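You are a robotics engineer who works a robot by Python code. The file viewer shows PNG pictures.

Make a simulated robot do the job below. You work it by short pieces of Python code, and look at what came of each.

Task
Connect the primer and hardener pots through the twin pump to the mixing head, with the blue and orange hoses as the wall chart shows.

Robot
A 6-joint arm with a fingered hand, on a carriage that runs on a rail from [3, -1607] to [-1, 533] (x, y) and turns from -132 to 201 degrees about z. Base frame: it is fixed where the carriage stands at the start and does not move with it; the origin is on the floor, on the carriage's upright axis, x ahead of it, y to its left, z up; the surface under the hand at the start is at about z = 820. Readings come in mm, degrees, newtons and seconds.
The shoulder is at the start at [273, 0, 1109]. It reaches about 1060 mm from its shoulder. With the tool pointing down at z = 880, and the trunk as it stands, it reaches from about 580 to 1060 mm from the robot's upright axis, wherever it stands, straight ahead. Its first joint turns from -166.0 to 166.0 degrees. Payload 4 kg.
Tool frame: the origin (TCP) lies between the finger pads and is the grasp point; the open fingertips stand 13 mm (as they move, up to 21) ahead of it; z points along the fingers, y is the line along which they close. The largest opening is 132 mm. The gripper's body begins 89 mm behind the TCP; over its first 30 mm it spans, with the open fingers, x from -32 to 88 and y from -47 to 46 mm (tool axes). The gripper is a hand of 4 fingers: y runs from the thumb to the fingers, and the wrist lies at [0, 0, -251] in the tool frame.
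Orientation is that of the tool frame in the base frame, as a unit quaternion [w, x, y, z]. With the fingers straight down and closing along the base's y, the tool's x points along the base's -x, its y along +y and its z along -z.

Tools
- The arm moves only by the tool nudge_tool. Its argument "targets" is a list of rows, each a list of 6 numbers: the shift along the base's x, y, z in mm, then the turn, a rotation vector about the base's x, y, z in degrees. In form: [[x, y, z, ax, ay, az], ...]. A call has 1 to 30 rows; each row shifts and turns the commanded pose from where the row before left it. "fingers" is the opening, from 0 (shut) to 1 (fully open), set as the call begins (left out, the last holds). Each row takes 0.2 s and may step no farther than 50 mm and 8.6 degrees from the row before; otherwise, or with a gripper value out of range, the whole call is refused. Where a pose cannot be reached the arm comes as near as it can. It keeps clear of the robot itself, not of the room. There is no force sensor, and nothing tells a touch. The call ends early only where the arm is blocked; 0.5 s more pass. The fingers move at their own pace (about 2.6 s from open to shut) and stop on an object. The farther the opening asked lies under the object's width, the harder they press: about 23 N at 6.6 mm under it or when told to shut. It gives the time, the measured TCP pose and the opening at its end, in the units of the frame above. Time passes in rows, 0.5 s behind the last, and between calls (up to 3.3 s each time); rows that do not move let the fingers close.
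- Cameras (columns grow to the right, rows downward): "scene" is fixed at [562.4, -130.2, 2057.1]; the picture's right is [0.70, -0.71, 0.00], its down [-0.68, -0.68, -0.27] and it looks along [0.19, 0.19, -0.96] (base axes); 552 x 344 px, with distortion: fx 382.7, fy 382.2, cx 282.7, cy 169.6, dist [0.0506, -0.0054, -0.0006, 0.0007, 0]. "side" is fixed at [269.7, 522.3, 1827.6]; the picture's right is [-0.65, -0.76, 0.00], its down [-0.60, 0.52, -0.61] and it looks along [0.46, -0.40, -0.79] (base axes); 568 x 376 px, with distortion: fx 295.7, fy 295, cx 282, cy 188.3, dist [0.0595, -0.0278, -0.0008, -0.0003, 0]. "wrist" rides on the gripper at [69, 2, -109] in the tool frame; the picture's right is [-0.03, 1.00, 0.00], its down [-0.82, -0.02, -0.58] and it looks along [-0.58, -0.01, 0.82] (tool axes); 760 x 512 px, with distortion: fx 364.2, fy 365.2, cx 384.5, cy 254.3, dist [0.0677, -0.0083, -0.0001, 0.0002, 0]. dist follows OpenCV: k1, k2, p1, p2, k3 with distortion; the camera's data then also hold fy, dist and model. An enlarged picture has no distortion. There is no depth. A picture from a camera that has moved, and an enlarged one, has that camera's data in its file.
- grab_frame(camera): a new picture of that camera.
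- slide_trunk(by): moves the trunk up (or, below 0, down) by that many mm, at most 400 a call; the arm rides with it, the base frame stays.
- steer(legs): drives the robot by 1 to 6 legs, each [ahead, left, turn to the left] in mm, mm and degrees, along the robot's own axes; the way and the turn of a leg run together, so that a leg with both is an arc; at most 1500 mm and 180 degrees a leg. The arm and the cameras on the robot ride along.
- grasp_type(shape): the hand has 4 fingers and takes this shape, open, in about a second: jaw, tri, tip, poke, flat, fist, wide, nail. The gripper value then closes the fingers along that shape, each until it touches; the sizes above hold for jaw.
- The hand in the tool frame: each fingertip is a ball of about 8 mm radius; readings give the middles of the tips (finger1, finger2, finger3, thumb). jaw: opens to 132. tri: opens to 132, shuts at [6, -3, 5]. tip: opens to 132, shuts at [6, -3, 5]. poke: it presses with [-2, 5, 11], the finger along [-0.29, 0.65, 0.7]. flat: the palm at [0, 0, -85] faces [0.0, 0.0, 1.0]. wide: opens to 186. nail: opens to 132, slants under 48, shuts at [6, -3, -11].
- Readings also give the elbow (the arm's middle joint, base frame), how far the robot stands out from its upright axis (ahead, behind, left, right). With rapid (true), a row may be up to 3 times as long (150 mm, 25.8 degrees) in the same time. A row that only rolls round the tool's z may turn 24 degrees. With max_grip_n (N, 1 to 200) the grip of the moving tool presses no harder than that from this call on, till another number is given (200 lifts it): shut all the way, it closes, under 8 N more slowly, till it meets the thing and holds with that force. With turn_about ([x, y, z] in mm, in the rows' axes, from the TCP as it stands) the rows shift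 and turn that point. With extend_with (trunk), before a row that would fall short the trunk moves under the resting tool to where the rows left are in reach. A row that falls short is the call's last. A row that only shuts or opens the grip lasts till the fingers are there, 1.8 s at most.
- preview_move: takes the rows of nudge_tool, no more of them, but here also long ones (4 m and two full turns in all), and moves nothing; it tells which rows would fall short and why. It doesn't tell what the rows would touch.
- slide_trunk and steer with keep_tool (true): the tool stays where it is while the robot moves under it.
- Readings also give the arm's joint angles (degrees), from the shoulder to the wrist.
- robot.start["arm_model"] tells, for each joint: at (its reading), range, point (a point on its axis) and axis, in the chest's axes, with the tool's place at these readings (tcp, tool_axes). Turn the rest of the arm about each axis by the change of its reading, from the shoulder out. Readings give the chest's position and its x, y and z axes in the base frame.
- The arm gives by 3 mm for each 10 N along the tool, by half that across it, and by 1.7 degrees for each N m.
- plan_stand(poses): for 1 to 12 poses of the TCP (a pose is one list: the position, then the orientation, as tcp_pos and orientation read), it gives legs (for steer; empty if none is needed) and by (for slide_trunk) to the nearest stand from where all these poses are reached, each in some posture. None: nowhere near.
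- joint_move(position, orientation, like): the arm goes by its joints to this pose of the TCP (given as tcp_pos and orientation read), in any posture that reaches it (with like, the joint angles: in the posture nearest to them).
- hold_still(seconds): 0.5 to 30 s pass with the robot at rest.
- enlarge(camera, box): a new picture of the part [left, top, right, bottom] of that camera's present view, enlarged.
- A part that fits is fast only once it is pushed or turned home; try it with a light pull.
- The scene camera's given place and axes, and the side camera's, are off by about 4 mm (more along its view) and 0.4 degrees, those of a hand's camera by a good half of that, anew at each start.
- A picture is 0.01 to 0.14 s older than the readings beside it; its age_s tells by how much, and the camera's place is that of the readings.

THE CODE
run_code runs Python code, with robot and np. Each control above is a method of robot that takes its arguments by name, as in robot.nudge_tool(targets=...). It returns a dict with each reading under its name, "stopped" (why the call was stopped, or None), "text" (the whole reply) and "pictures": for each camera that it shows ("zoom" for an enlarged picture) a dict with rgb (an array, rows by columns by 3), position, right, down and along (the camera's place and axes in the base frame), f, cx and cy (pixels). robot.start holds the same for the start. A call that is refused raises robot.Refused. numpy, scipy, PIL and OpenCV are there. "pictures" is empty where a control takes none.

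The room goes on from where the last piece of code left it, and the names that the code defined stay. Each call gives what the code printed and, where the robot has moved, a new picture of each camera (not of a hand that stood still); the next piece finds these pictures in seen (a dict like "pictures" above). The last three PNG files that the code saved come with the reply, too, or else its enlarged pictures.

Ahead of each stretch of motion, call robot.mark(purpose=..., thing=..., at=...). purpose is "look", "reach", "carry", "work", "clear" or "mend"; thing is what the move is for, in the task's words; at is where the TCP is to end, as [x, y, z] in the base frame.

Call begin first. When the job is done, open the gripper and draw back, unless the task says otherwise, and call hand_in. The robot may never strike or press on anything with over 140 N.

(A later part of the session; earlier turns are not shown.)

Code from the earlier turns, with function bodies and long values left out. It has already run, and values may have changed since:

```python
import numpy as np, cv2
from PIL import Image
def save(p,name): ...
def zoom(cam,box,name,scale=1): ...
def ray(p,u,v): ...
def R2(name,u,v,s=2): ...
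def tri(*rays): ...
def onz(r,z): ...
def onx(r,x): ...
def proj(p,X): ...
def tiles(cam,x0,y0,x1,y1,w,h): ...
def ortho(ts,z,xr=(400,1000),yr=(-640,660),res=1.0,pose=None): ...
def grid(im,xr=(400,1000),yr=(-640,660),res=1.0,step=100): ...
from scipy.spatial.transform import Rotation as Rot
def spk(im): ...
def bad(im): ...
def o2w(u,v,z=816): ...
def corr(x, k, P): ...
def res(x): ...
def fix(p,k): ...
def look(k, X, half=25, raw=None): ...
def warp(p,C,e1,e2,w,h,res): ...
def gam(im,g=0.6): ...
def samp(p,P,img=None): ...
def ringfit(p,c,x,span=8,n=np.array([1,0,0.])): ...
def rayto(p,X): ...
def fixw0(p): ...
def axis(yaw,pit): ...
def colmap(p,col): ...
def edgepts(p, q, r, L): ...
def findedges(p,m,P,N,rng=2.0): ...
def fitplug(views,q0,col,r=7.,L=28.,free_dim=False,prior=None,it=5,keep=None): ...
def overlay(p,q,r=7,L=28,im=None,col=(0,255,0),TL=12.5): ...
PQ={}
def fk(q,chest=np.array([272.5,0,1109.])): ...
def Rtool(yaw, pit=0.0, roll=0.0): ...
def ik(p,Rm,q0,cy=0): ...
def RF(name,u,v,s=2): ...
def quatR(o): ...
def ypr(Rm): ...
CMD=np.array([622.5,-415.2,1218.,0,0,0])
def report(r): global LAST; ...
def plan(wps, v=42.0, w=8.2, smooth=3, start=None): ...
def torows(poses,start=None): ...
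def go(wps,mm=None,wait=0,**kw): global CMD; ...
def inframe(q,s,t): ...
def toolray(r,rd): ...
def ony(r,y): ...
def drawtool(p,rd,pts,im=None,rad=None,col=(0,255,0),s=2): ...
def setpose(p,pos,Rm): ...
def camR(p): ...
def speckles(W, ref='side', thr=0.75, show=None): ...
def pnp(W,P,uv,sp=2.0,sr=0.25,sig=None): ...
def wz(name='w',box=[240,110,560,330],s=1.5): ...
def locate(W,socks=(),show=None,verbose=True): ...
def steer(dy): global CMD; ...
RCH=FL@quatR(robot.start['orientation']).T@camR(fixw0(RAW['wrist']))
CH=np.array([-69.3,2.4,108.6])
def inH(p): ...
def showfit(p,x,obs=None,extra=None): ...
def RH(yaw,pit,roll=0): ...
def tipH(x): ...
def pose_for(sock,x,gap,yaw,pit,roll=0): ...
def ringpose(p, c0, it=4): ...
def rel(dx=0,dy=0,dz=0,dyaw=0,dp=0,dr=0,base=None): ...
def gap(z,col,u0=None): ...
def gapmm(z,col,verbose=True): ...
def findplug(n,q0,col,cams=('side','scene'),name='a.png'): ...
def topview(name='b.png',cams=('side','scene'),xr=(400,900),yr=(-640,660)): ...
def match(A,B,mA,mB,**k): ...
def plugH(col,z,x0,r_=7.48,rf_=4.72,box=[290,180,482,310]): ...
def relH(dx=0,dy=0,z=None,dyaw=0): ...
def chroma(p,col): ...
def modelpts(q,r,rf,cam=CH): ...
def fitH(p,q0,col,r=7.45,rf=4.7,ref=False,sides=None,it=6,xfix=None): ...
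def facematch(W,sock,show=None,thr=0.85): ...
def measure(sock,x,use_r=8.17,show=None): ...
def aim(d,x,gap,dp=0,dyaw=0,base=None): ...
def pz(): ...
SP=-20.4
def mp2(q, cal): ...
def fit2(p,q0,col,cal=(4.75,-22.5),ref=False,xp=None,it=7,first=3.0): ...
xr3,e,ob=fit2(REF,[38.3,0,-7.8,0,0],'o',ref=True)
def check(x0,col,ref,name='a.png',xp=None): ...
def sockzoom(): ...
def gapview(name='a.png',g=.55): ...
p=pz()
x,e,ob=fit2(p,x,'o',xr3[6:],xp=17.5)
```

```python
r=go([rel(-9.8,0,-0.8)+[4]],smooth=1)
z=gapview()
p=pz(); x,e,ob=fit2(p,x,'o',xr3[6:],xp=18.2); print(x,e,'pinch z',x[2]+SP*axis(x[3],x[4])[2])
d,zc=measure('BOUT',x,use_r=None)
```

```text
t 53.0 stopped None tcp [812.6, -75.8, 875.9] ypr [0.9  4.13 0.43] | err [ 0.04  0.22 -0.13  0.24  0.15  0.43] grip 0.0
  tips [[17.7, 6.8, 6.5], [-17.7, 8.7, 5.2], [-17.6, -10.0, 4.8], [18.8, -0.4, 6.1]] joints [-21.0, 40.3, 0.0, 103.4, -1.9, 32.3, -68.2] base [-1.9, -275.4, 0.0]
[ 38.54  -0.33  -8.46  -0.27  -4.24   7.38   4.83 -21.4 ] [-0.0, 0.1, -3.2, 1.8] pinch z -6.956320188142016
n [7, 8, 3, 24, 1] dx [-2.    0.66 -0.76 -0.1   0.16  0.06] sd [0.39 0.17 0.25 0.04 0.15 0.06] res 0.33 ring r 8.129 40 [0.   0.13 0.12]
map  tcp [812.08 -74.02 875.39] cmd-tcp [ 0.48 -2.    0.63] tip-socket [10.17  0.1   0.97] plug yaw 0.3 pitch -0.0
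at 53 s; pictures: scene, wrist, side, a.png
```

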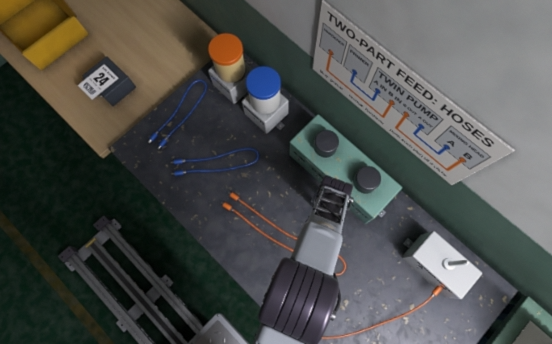

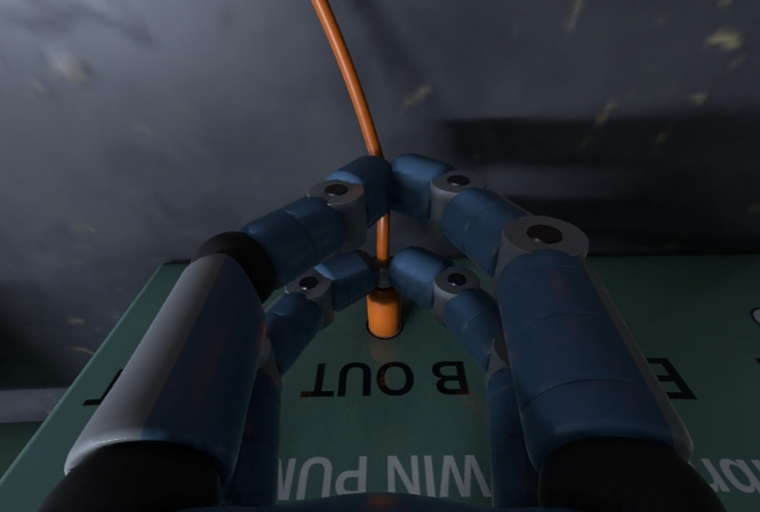

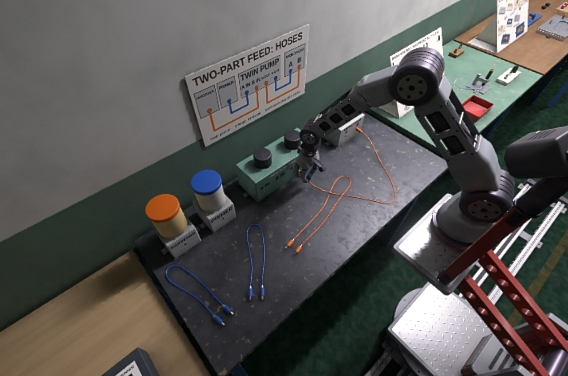

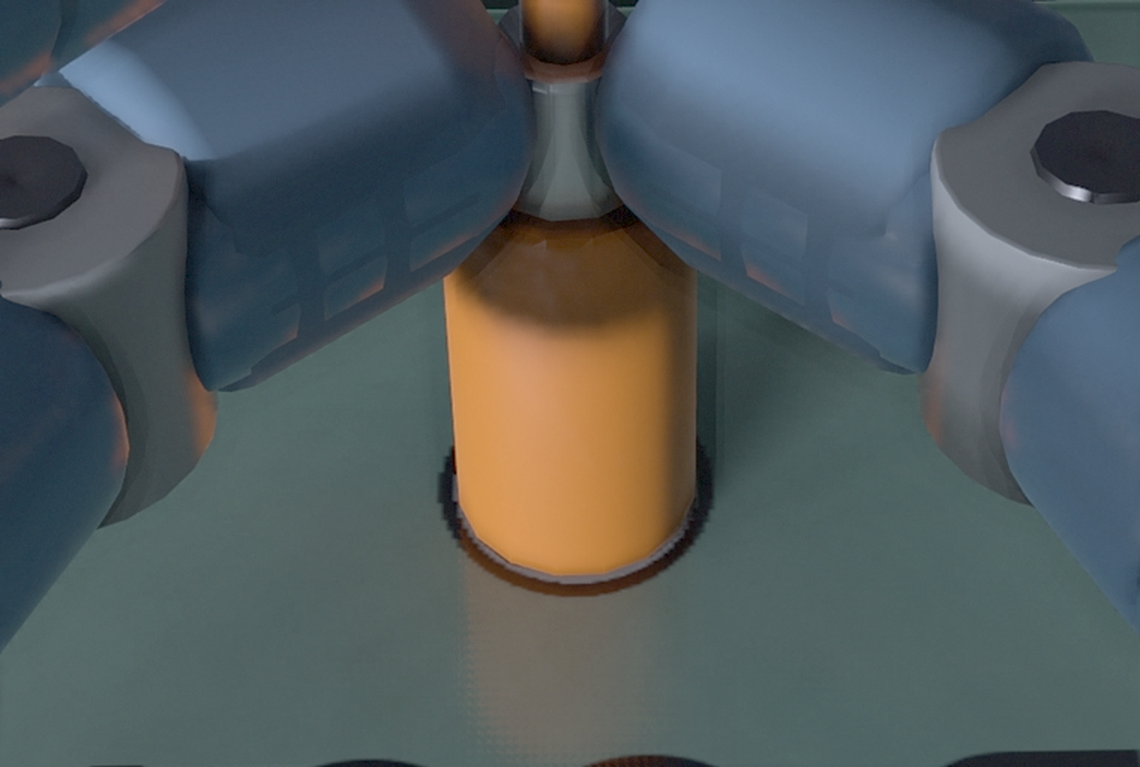

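```python
robot.mark(purpose='clear',thing='orange hose plug in pump B OUT',at=[800.,-70.,915.])
r=go([],mm=16,wait=2)
z=gapview('c.png')
OFF=np.array([1.3,-2.0,1.4])
q=PQ['P1a']; p1=inframe(q,-20.2-18,0)+OFF
robot.mark(purpose='reach',thing='plug of the second orange hose',at=[float(p1[0]),float(p1[1]),834.])
r=go([rel(-6,0,32,0,-2)+[18],[p1[0]+25,p1[1]-30,900,q[3]-8,0,0],[p1[0],p1[1],866,q[3],0,0,25],[p1[0],p1[1],844,q[3],0,0,14]])
def preland(col,zc=844,name='a.png'):
    p=robot.enlarge(camera='wrist',box=[290,225,482,355])['pictures']['zoom']; zh=826.3-(zc-OFF[2])
    x,e,ob=fit2(p,[38.2,0,zh,0,0],col,ref=True,first=3.5); print('from above',x,e)
    Image.fromarray(np.hstack([gam(p['rgb'],.6)[:,230:530],showfit(p,x,ob)])).resize((1200,1022),Image.LANCZOS).save(name); return x
xa=preland('o')
Wc=locate(robot.grab_frame(camera='wrist')['pictures']['wrist']); print('cmd-tcp',CMD[:3]-(Wc['position']-camR(Wc)@RCH.T@CH))
```

```text
t 54.1 stopped None tcp [811.8, -76.4, 874.6] ypr [0.9  4.02 0.43] | err [-0.76 -0.38 -1.43  0.24  0.04  0.43] grip 15.3
  tips [[17.9, 15.0, 5.6], [-18.3, 16.0, 5.0], [-18.3, -15.7, 6.8], [18.6, -15.9, 4.4]] joints [-21.0, 40.4, 0.0, 103.5, -1.8, 32.3, -68.2] base [-1.9, -275.4, 0.0]
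t 58.4 stopped None tcp [645.0, 126.7, 843.7] ypr [100.3    0.2    0.47] | err [ 0.24  0.28 -0.3   0.06  0.2   0.47] grip 15.9
  tips [[18.4, 16.0, 5.1], [-18.3, 16.0, 5.0], [-18.2, -16.0, 4.6], [18.6, -15.9, 4.4]] joints [-47.3, 43.0, 0.0, 104.8, 0.7, 32.5, -143.5] base [-2.0, -275.4, 0.0]
from above [ 39.32   1.89 -16.3   -0.41  -0.     7.42   5.2  -21.29] [-0.0, 0.1, -0.2, -0.0]
n [4, 5, 0] dx [-0.43 -0.47 -1.09 -0.24  0.03  0.37] sd [0.5  0.7  0.71 0.28 0.14 0.12] res 0.66 cam [656.97  58.03 952.11] in tool [  69.32    1.39 -108.66]
cmd-tcp [-0.68  0.03  0.49]
at 58 s; pictures: scene, wrist, side, c.png, a.png
```

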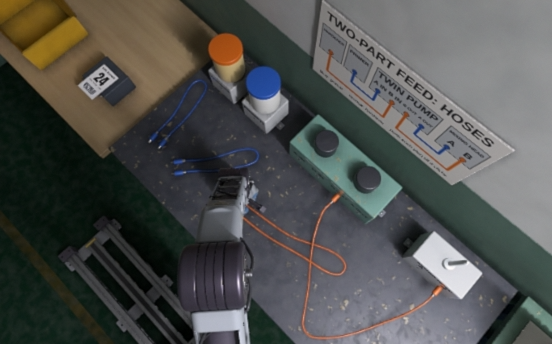

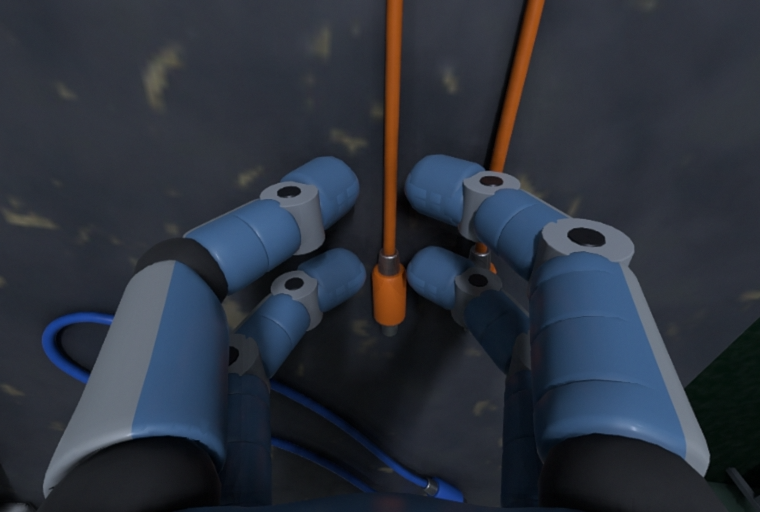

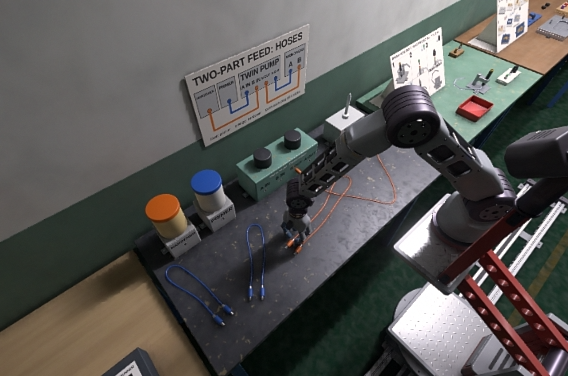

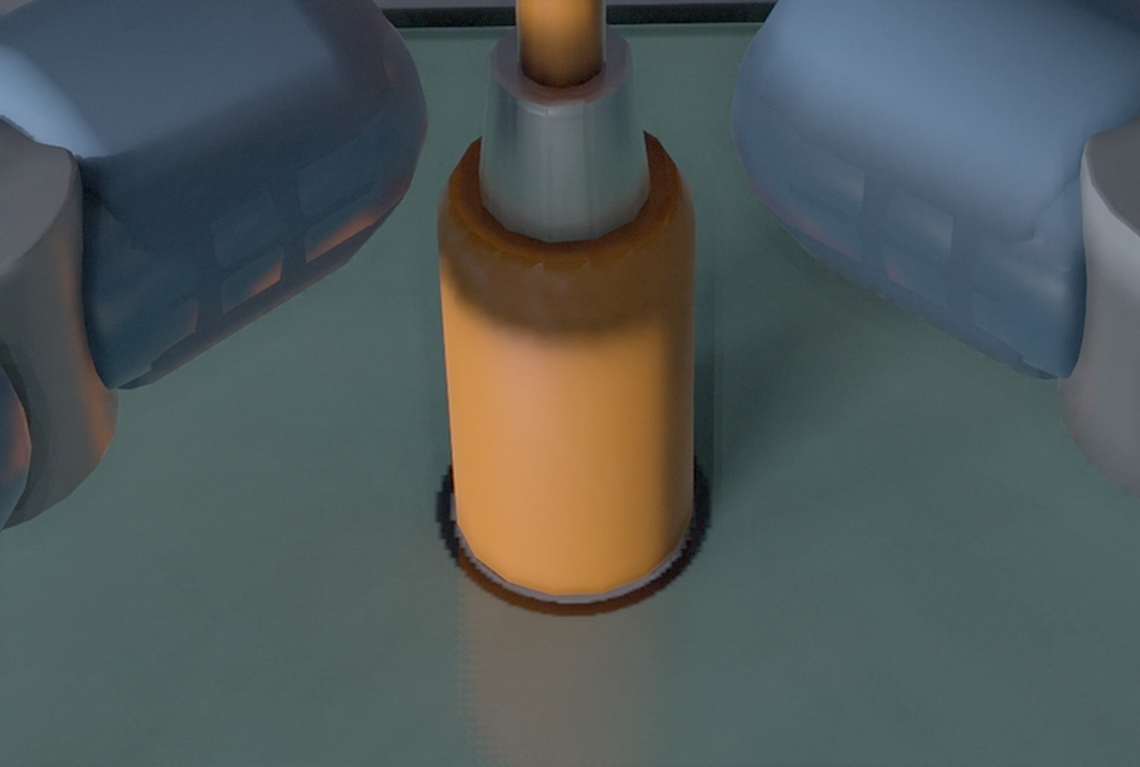

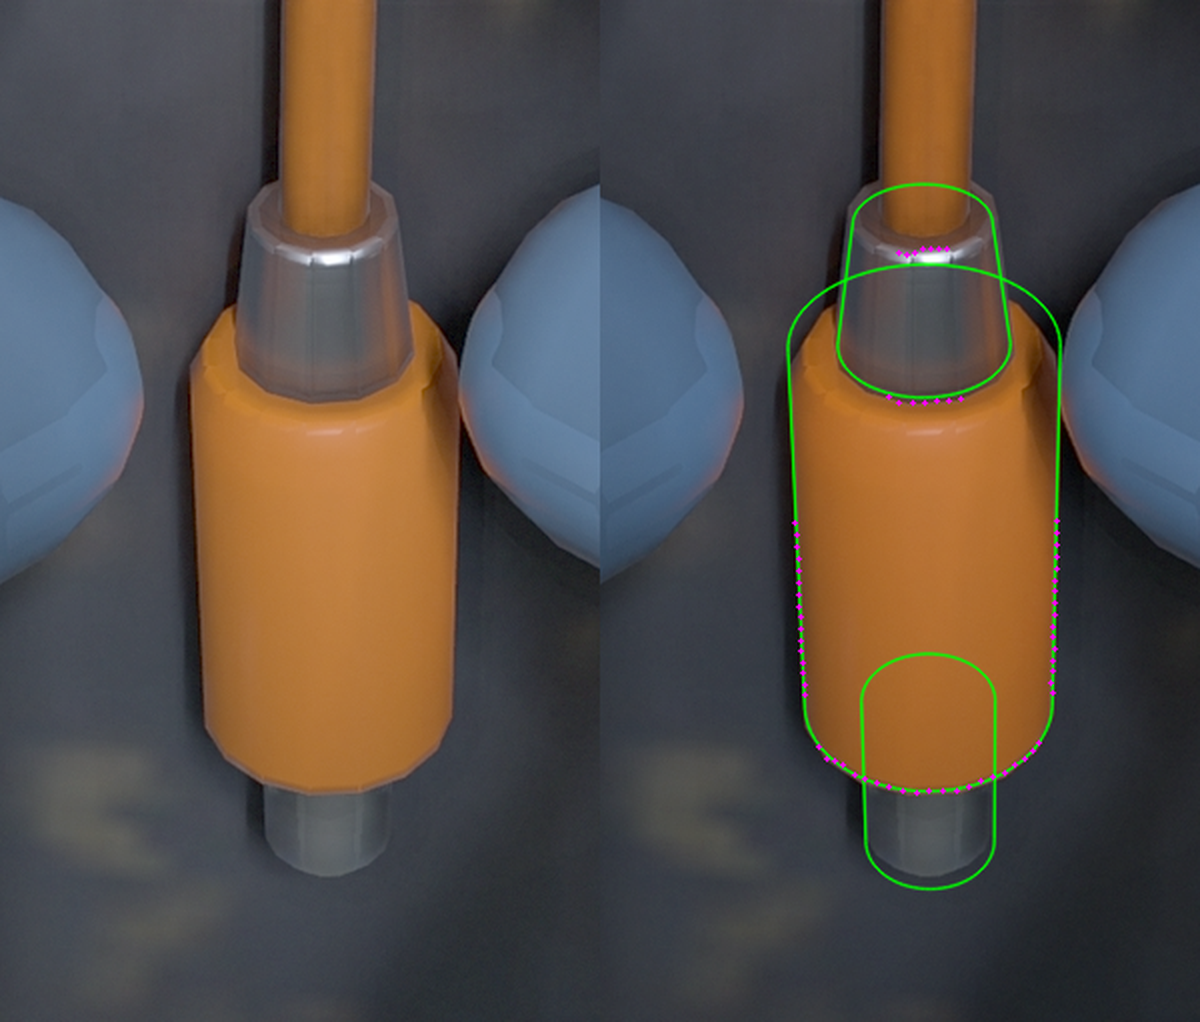

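```python
def land(xa,col,zc=833.3):
    r=go([relH(xa[0]-38.0,xa[1]+0.1,zc+5,xa[3])+[6],relH(xa[0]-38.0,xa[1]+0.1,zc,xa[3])+[5]],smooth=2)
    p=pz(); x,e,ob=fit2(p,[38.2,0,-7.8,0,0],col,ref=True); print('ref',x,e); return x,p
xr4,REF=land(xa,'o')
def close(ref,REF,col):
    r=go([],mm=1.5,wait=5); G=pz(); x,e,ob=fit2(G,ref,col,ref[6:],xp=ref[0]+SP); print('closed',x[:6],e)
    Image.fromarray(np.hstack([gam(REF['rgb'],.6)[:,230:530],showfit(G,x,ob)])).resize((1200,1022),Image.LANCZOS).save('a.png'); return x
if abs(xr4[0]-38.1)<0.9 and abs(xr4[1])<1.2: x=close(xr4,REF,'o')
```

```text
t 59.6 stopped None tcp [642.4, 127.4, 834.4] ypr [99.82  0.03  0.32] | err [-0.17  0.03  1.1  -0.02  0.03  0.32] grip 16.3
  tips [[18.4, 16.0, 5.1], [-18.3, 16.0, 5.0], [-18.2, -16.0, 4.6], [18.4, -14.5, 5.0]] joints [-47.5, 43.9, 0.0, 105.0, 0.5, 31.4, -142.7] base [-2.0, -275.4, 0.0]
ref [ 39.51   0.74  -7.8   -0.06   0.     7.48   4.91 -22.64] [0.2, -0.0, -0.1, 0.0]
at 60 s; pictures: scene, wrist, side, 303_zoom.png
```

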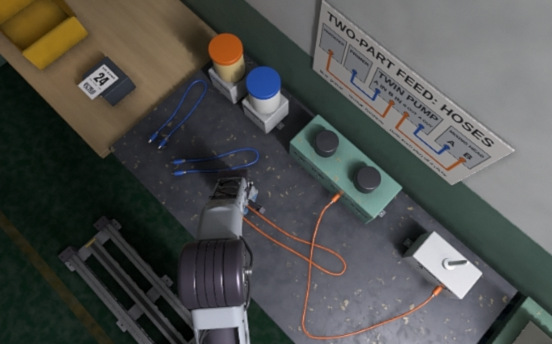

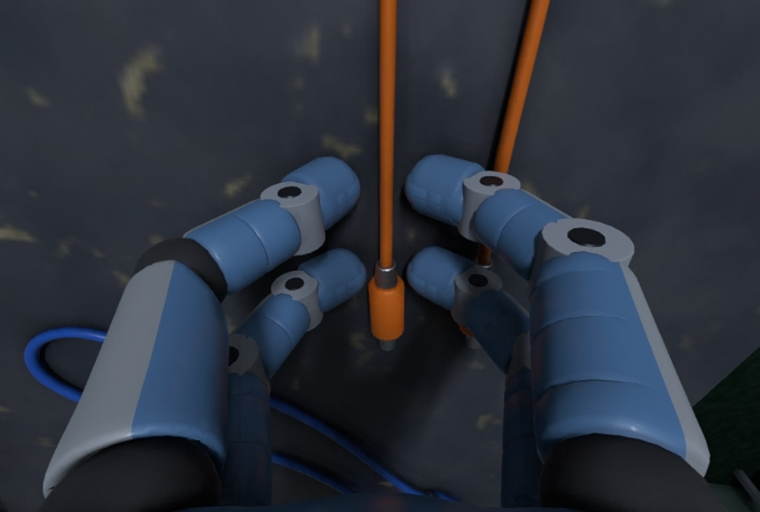

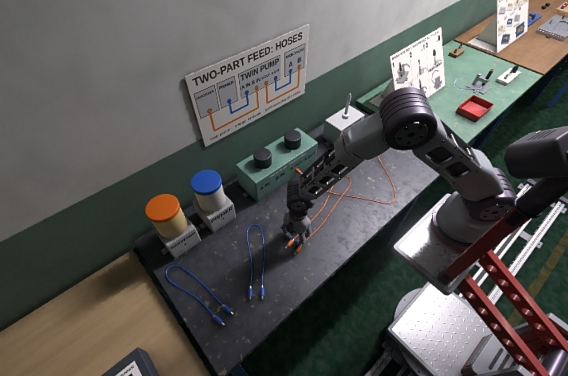

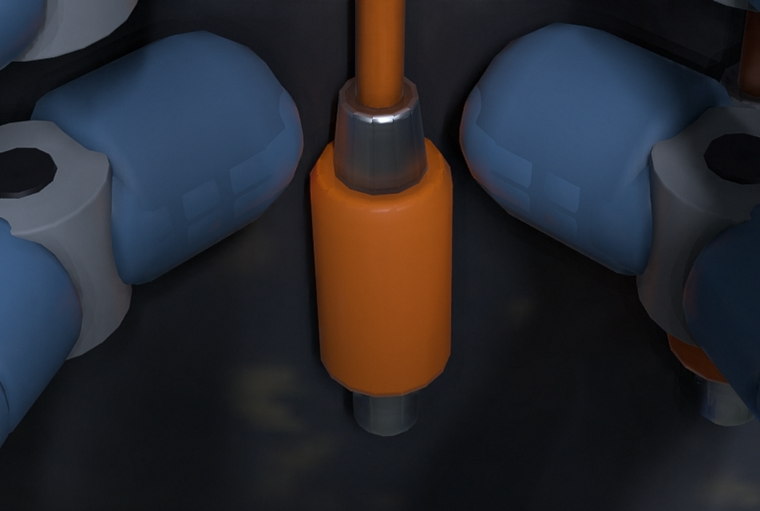

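```python
def close(ref,REF,col,dx=0,dy=0):
    r=go([relH(dx,dy)] if dx or dy else [],mm=1.5,wait=4 if dx or dy else 5,smooth=1); G=pz()
    xs=[]
    for xp in (17.2,18.8):
        x,e,ob=fit2(G,[xp-SP,*ref[1:5]],col,ref[6:],xp=xp); xs.append((xp,x[2]+0*x[4]))
    xp=np.interp(-7.9,[xs[1][1],xs[0][1]],[xs[1][0],xs[0][0]]); x,e,ob=fit2(G,x,col,ref[6:],xp=xp); print('closed',x[:6],e,xs)
    Image.fromarray(np.hstack([gam(REF['rgb'],.6)[:,230:530],showfit(G,x,ob)])).resize((1200,1022),Image.LANCZOS).save('a.png'); return x
xr4c=close(xr4,REF,'o',1.4,0.5); wz('w3',[240,150,560,370]);
```

```text
t 61.1 stopped None tcp [641.6, 128.7, 835.8] ypr [99.82 -0.03  0.57] | err [-0.24  0.03  2.5  -0.02 -0.03  0.57] grip 0.2
  tips [[17.6, 8.5, 5.8], [-18.0, 10.7, 3.8], [-17.2, -10.8, 4.5], [17.9, -7.6, 6.0]] joints [-47.7, 43.9, 0.0, 104.8, 0.4, 31.8, -142.4] base [-2.0, -275.4, 0.0]
closed [37.6   0.05 -8.07 -1.15 -0.51  7.42] [0.1, -0.0, 0.1, -0.1] [(17.2, np.float64(-8.069389437217604)), (18.8, np.float64(-9.655267192783775))]
w3 (511, 760, 3) 853.5 345.0 242.2
at 61 s; pictures: scene, wrist, side, a.png, w3.png
```

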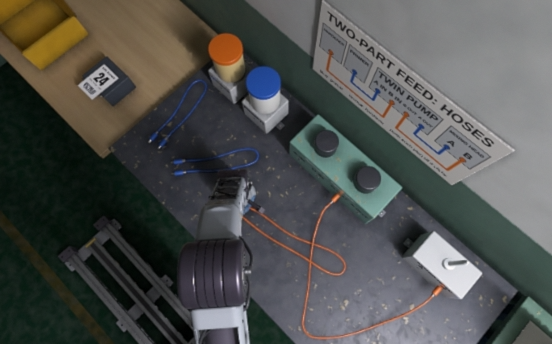

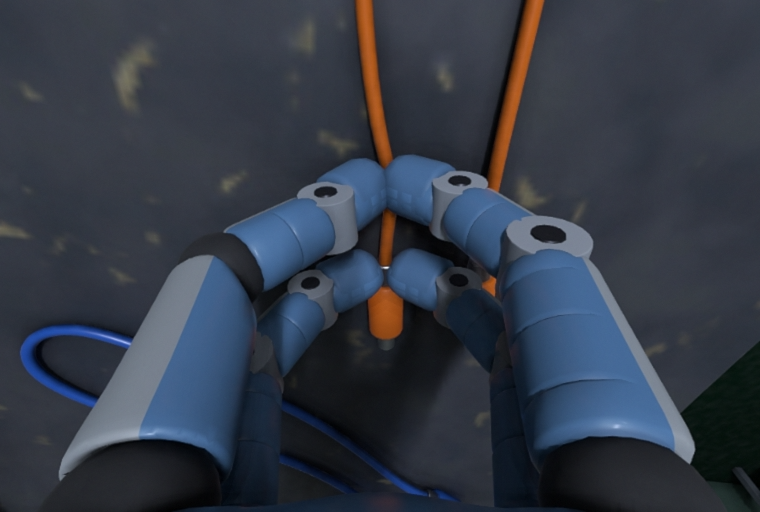

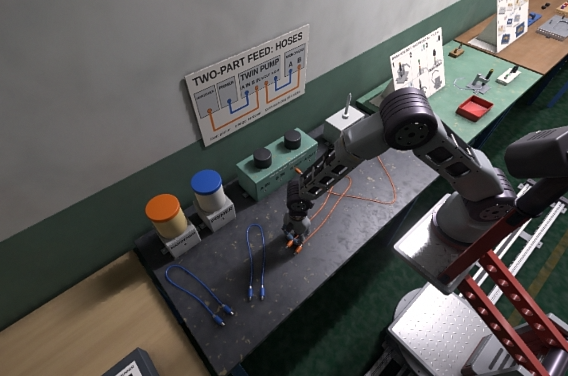

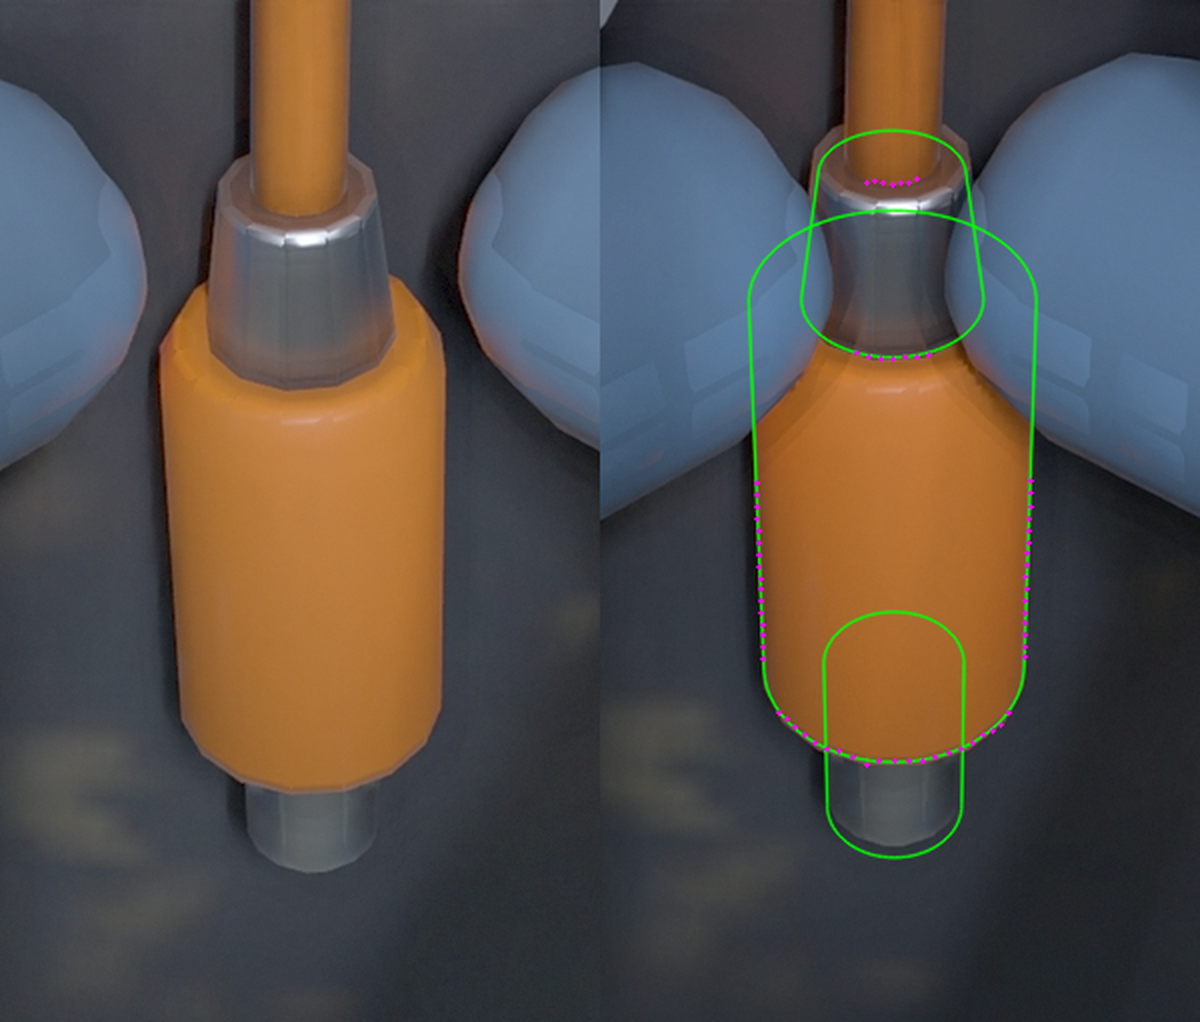

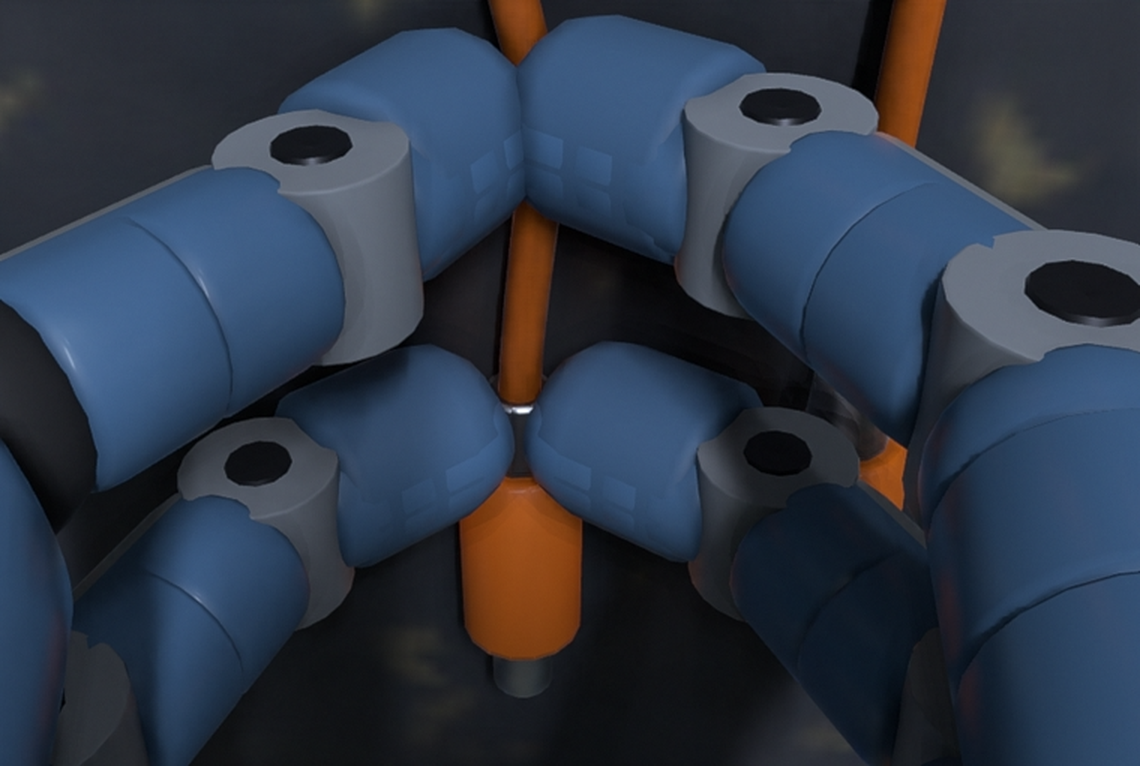

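```python
G=pz()
for xp in (17.2,17.7,18.2,18.8):
    x,e,ob=fit2(G,[xp-SP,*xr4[1:5]],'o',xr4[6:],xp=xp); print(x[:6],e,'pinch z',x[2]+SP*axis(x[3],x[4])[2])
Image.fromarray(np.hstack([gam(REF['rgb'],.6)[:,230:530],showfit(G,x,ob)])).resize((1200,1022),Image.LANCZOS).save('a.png')
Wc=locate(robot.grab_frame(camera='wrist')['pictures']['wrist']); print('cmd-tcp',CMD[:3]-(Wc['position']-camR(Wc)@RCH.T@CH))
```

```text
[37.6   0.22 -6.67 -0.74 -0.59  7.39] [0.2, -0.0, 3.0, -0.9] pinch z -6.46119278673619
[38.1   0.21 -7.17 -0.8  -0.19  7.42] [0.1, -0.1, 2.8, -1.0] pinch z -7.1013535225435875
[38.6   0.21 -7.67 -0.83  0.22  7.45] [0.1, -0.0, 2.4, -0.6] pinch z -7.749717911220558
[39.2   0.19 -8.25 -0.7   0.61  7.48] [0.1, -0.0, 2.4, -0.8] pinch z -8.463766234341739
n [7, 8, 0] dx [ 0.02 -1.56 -0.8  -0.15 -0.11  0.24] sd [0.33 0.22 0.34 0.1  0.1  0.04] res 0.51 cam [652.82  59.74 942.5 ] in tool [  69.93    1.76 -106.65]
cmd-tcp [-0.57  0.06 -0.8 ]
at 61 s; pictures: a.png
```

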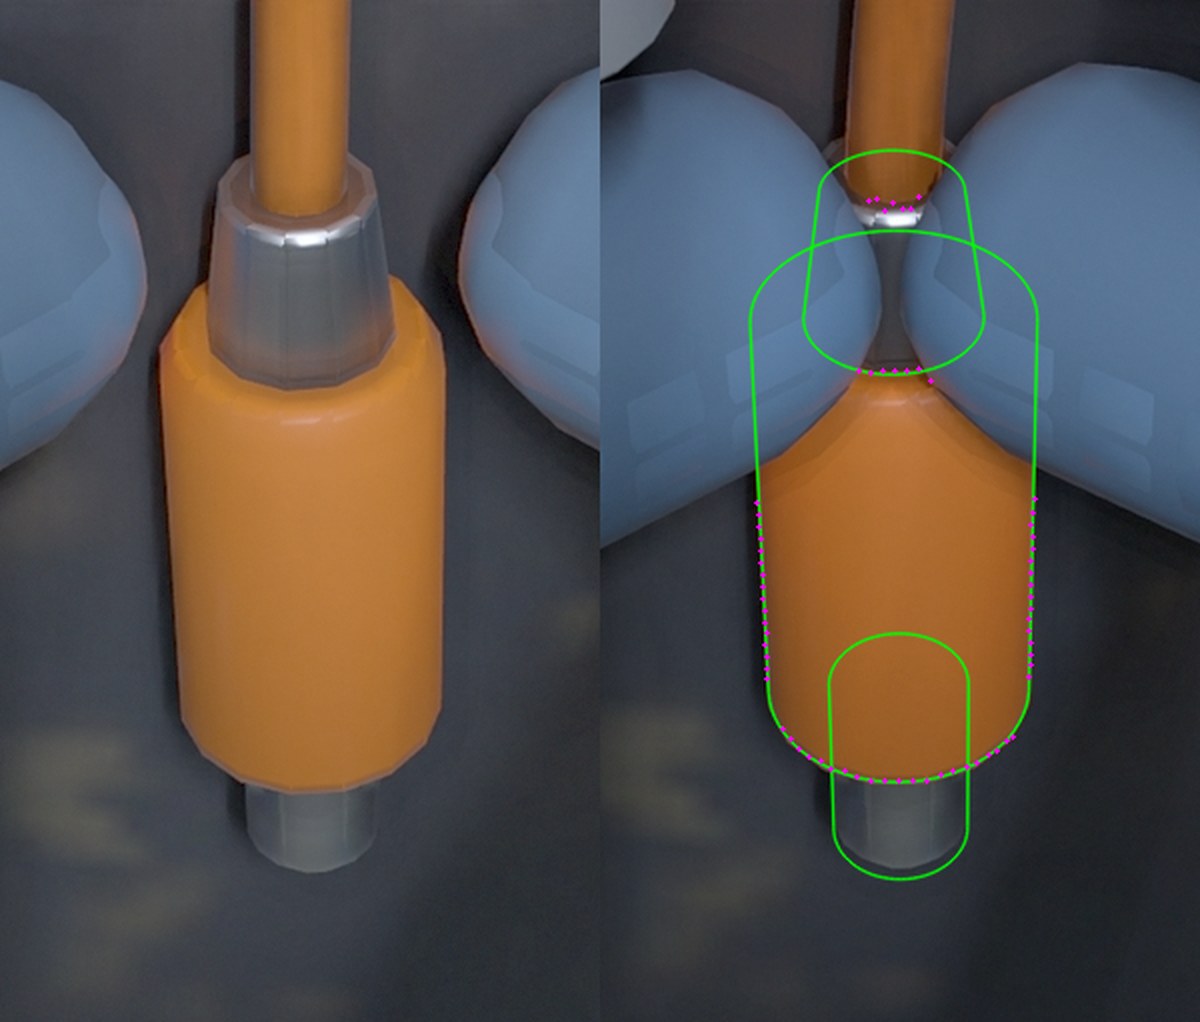

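```python
xr4c=xr4.copy(); xr4c[0]=38.7
robot.mark(purpose='carry',thing='orange hose plug to pump B IN',at=[815.,15.,878.])
r=go([relH(0,0,846)+[7],[652,118,856,88,0,0,12]],smooth=2)
x=check(np.array([38.7,0,-9.5,0,-3]),'o',xr4c); wz('w3',[240,150,560,370]);
```

```text
t 62.9 stopped None tcp [650.9, 118.6, 855.0] ypr [88.22  0.15  0.49] | err [-1.1   0.6  -1.    0.22  0.15  0.49] grip 0.2
  tips [[18.5, 7.9, 5.9], [-17.4, 6.2, 3.9], [-17.7, -6.8, 3.8], [17.2, -4.6, 4.7]] joints [-46.1, 41.6, 0.0, 105.4, 1.0, 33.2, -132.7] base [-2.0, -275.4, 0.0]
plug in hand [36.09  0.34  2.26 -3.69 29.08  5.9 ] [-0.1, -0.2, -4.6, 4.7] tip [58.24 -1.09 14.61] pinch z -7.65
w3 (511, 760, 3) 853.5 345.0 242.2
at 63 s; pictures: scene, wrist, side, a.png, w3.png
```

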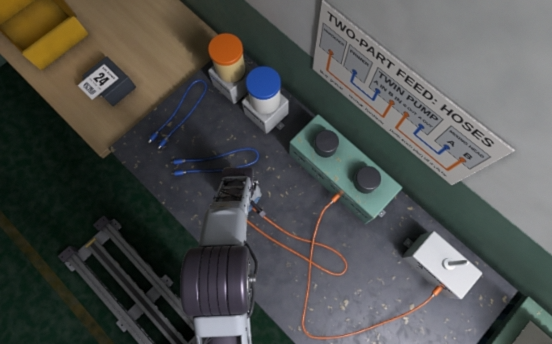

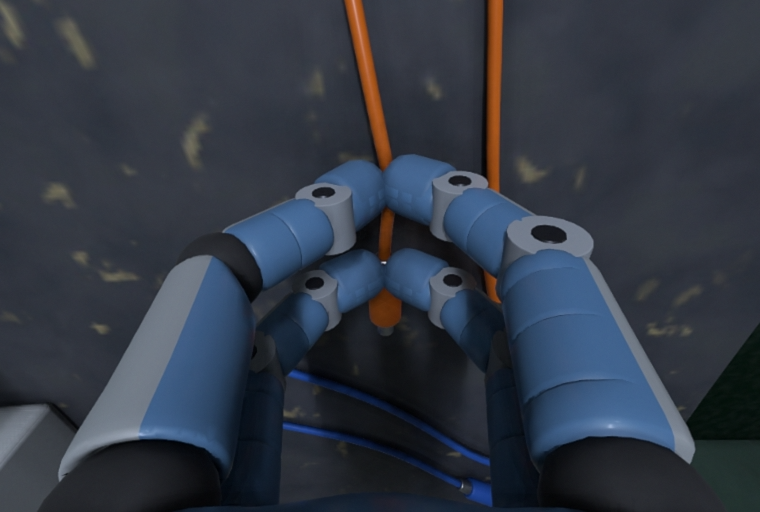

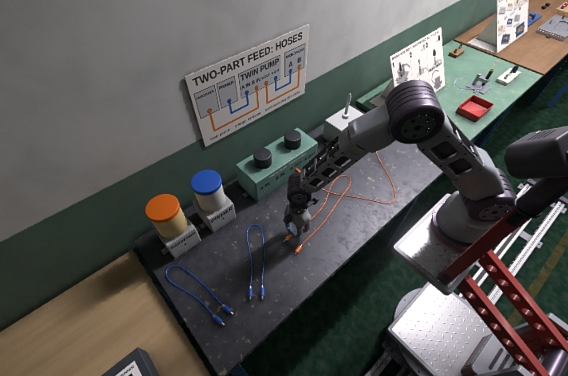

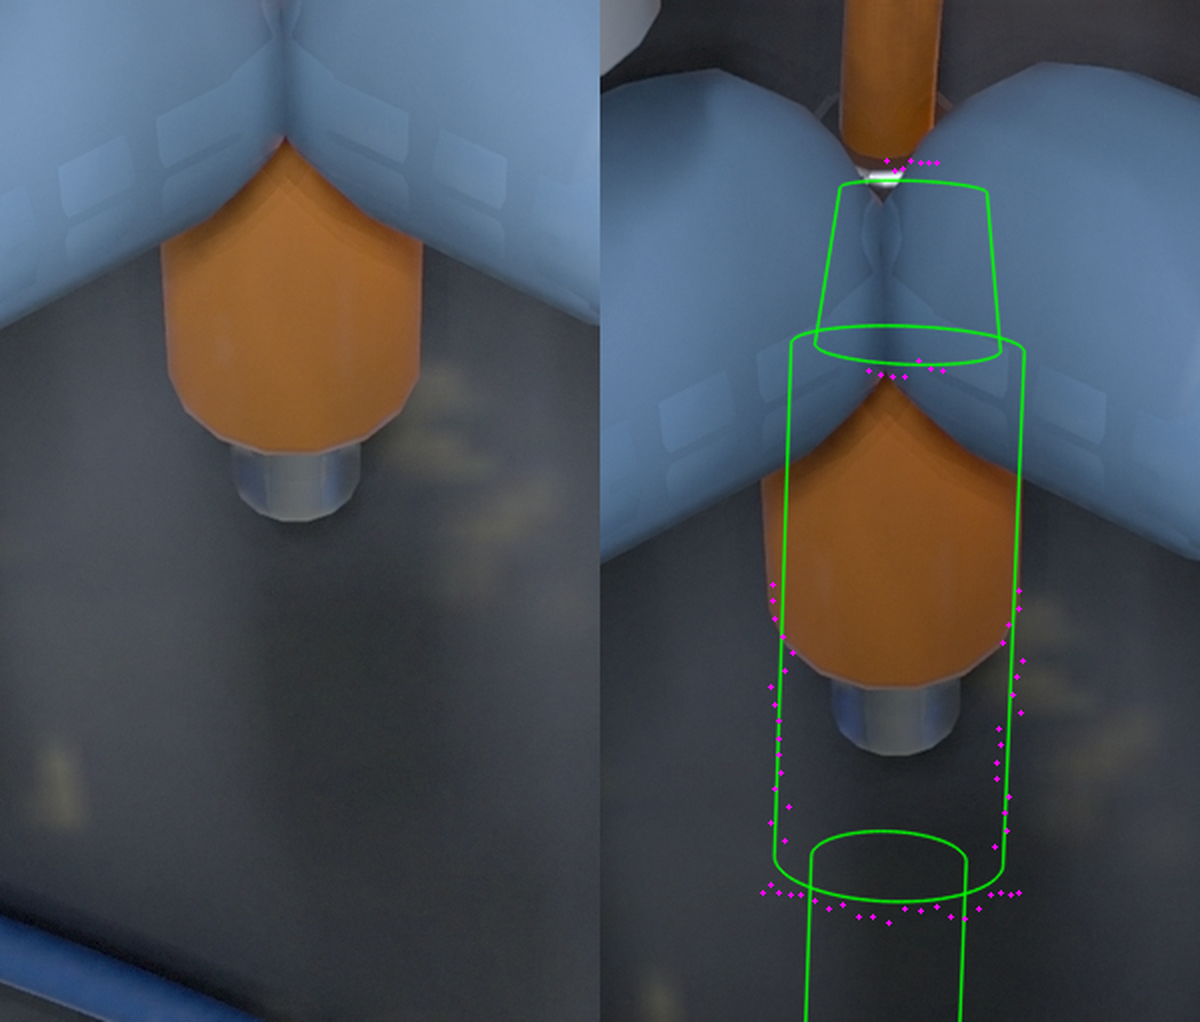

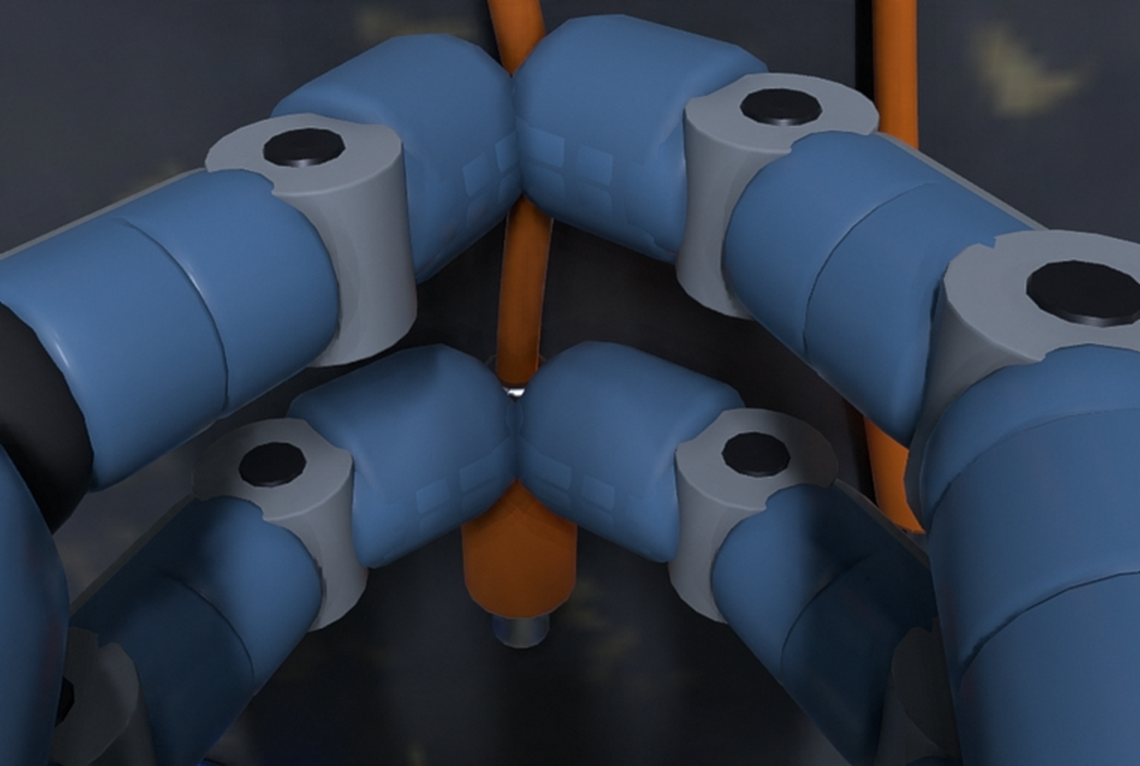

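```python
robot.mark(purpose='mend',thing='orange hose plug, poor hold',at=[651.,118.,834.])
r=go([relH(0,0,838.5)+[7]],smooth=2)
r=go([],mm=16,wait=1)
p=robot.enlarge(camera='wrist',box=[290,225,482,355])['pictures']['zoom']
xa,e,ob=fit2(p,[38.7,0,-11.8,0,0],'o',ref=True,first=3.5); print('from above',xa,e)
Image.fromarray(np.hstack([gam(p['rgb'],.6)[:,230:530],showfit(p,xa,ob)])).resize((1200,1022),Image.LANCZOS).save('a.png')
Wc=locate(robot.grab_frame(camera='wrist')['pictures']['wrist']); print('cmd-tcp',CMD[:3]-(Wc['position']-camR(Wc)@RCH.T@CH))
```

```text
t 64.1 stopped None tcp [651.1, 119.5, 839.5] ypr [88.22  0.32  0.49] | err [-0.9   1.5   1.    0.22  0.32  0.49] grip 0.2
  tips [[18.5, 7.9, 5.9], [-17.4, 6.2, 3.9], [-17.7, -6.8, 3.8], [17.2, -4.6, 4.7]] joints [-46.0, 43.2, 0.0, 105.4, 1.2, 31.5, -133.1] base [-1.9, -275.4, 0.0]
t 65.4 stopped None tcp [652.0, 118.6, 838.1] ypr [88.22  0.15  0.49] | err [ 0.    0.6  -0.4   0.22  0.15  0.49] grip 17.6
  tips [[18.0, 15.6, 4.1], [-18.5, 16.7, 4.8], [-17.9, -15.7, 5.4], [18.7, -16.6, 5.0]] joints [-46.1, 43.4, 0.0, 105.3, 1.0, 31.5, -132.8] base [-1.9, -275.4, 0.0]
from above [ 40.    -2.11 -11.8   -4.13  -0.     7.49   4.84 -22.67] [-0.0, -0.0, 0.1, -0.0]
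n [6, 7, 0] dx [-0.34 -0.48 -1.11  0.06  0.17  0.27] sd [0.45 0.28 0.41 0.1  0.1  0.08] res 0.84 cam [649.46  48.12 945.09] in tool [  70.24    1.26 -107.18]
cmd-tcp [-0.5  -0.23  1.47]
at 65 s; pictures: scene, wrist, side, a.png
```

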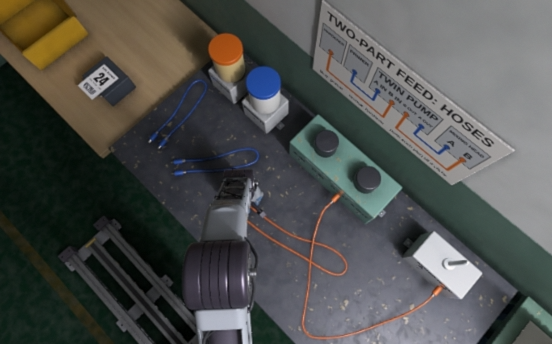

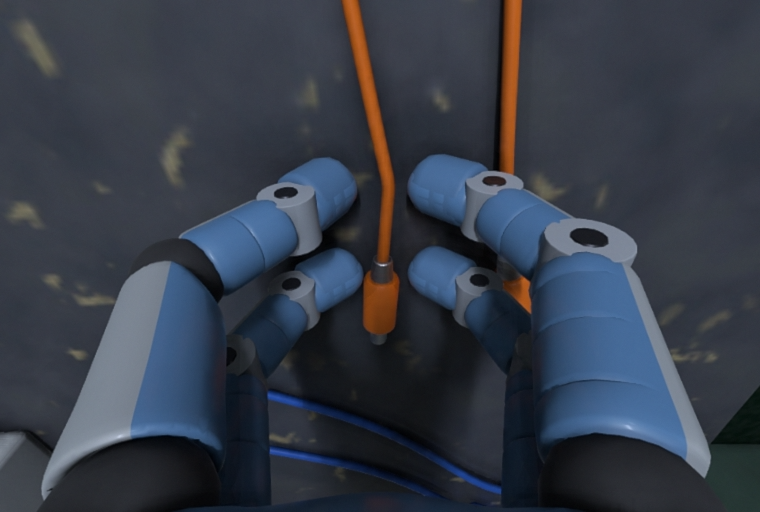

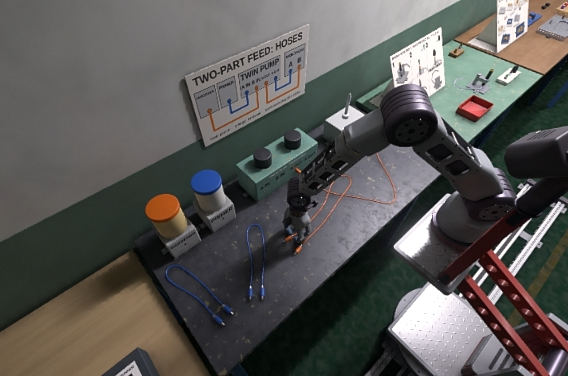

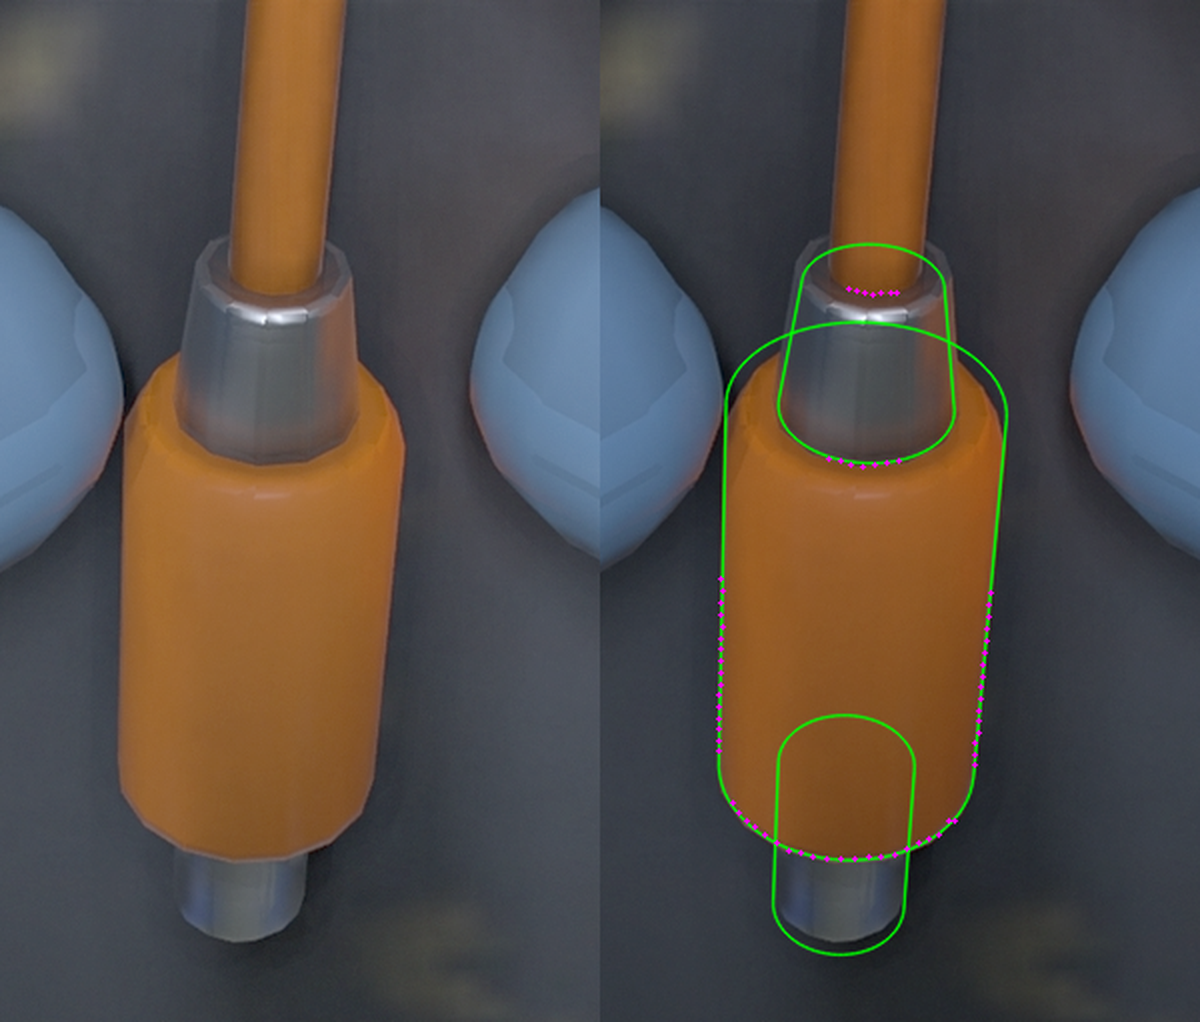

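```python
def land(xa,col,zc=833.6,xw=39.1,mid=True):
    dd=np.array([xa[0],xa[1],0])-Rot.from_euler('z',xa[3],degrees=True).apply([xw,-0.1,0])
    r=go(([relH(dd[0],dd[1],zc+4,xa[3])+[6]] if mid else [])+[relH(dd[0],dd[1],zc,xa[3])+[4]],smooth=2)
    p=pz(); x,e,ob=fit2(p,[xw,0,-7.8,0,0],col,ref=True); print('ref',x,e); return x,p
def close(ref,REF,col,N=8):
    r=go([],mm=0,wait=7,max_grip_n=N); G=pz(); G=pz()
    x,e,ob=fit2(G,ref,col,ref[6:],xp=ref[0]+SP); print('closed',x[:6],e)
    Image.fromarray(np.hstack([gam(REF['rgb'],.6)[:,230:530],showfit(G,x,ob)])).resize((1200,1022),Image.LANCZOS).save('a.png'); return x
xa[0]=39.0
xr4,REF=land(xa,'o',mid=False)
if abs(xr4[0]-39.2)<0.8 and abs(xr4[1])<1.2: x=close(xr4,REF,'o'); wz('w3',[240,150,560,370]);
```

```text
t 66.3 stopped None tcp [652.7, 118.1, 833.2] ypr [84.    0.22  0.42] | err [ 1.51  0.06 -0.4   0.13  0.22  0.42] grip 17.6
  tips [[18.0, 15.6, 4.1], [-17.4, 15.4, 5.5], [-17.9, -15.7, 5.4], [18.7, -16.6, 5.0]] joints [-46.1, 43.8, 0.0, 105.3, 1.0, 31.0, -128.6] base [-1.9, -275.4, 0.0]
ref [ 39.54   0.86  -7.8   -0.1   -0.     7.48   4.97 -22.54] [0.0, 0.1, -0.1, -0.1]
t 68.1 stopped None tcp [652.4, 119.1, 835.0] ypr [83.92  0.14  0.49] | err [1.21 1.06 1.4  0.05 0.14 0.49] grip 0.2
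  tips [[17.7, 10.0, 5.6], [-18.2, 9.2, 5.6], [-17.8, -9.8, 5.3], [19.0, -7.1, 6.3]] joints [-46.1, 43.7, 0.0, 105.2, 0.9, 31.3, -128.5] base [-1.9, -275.4, 0.0]
closed [39.54 -0.37 -9.11 -0.44  0.48  7.48] [0.1, 0.1, 0.2, -0.1]
w3 (511, 760, 3) 853.5 345.0 242.2
at 68 s; pictures: scene, wrist, side, a.png, w3.png
```

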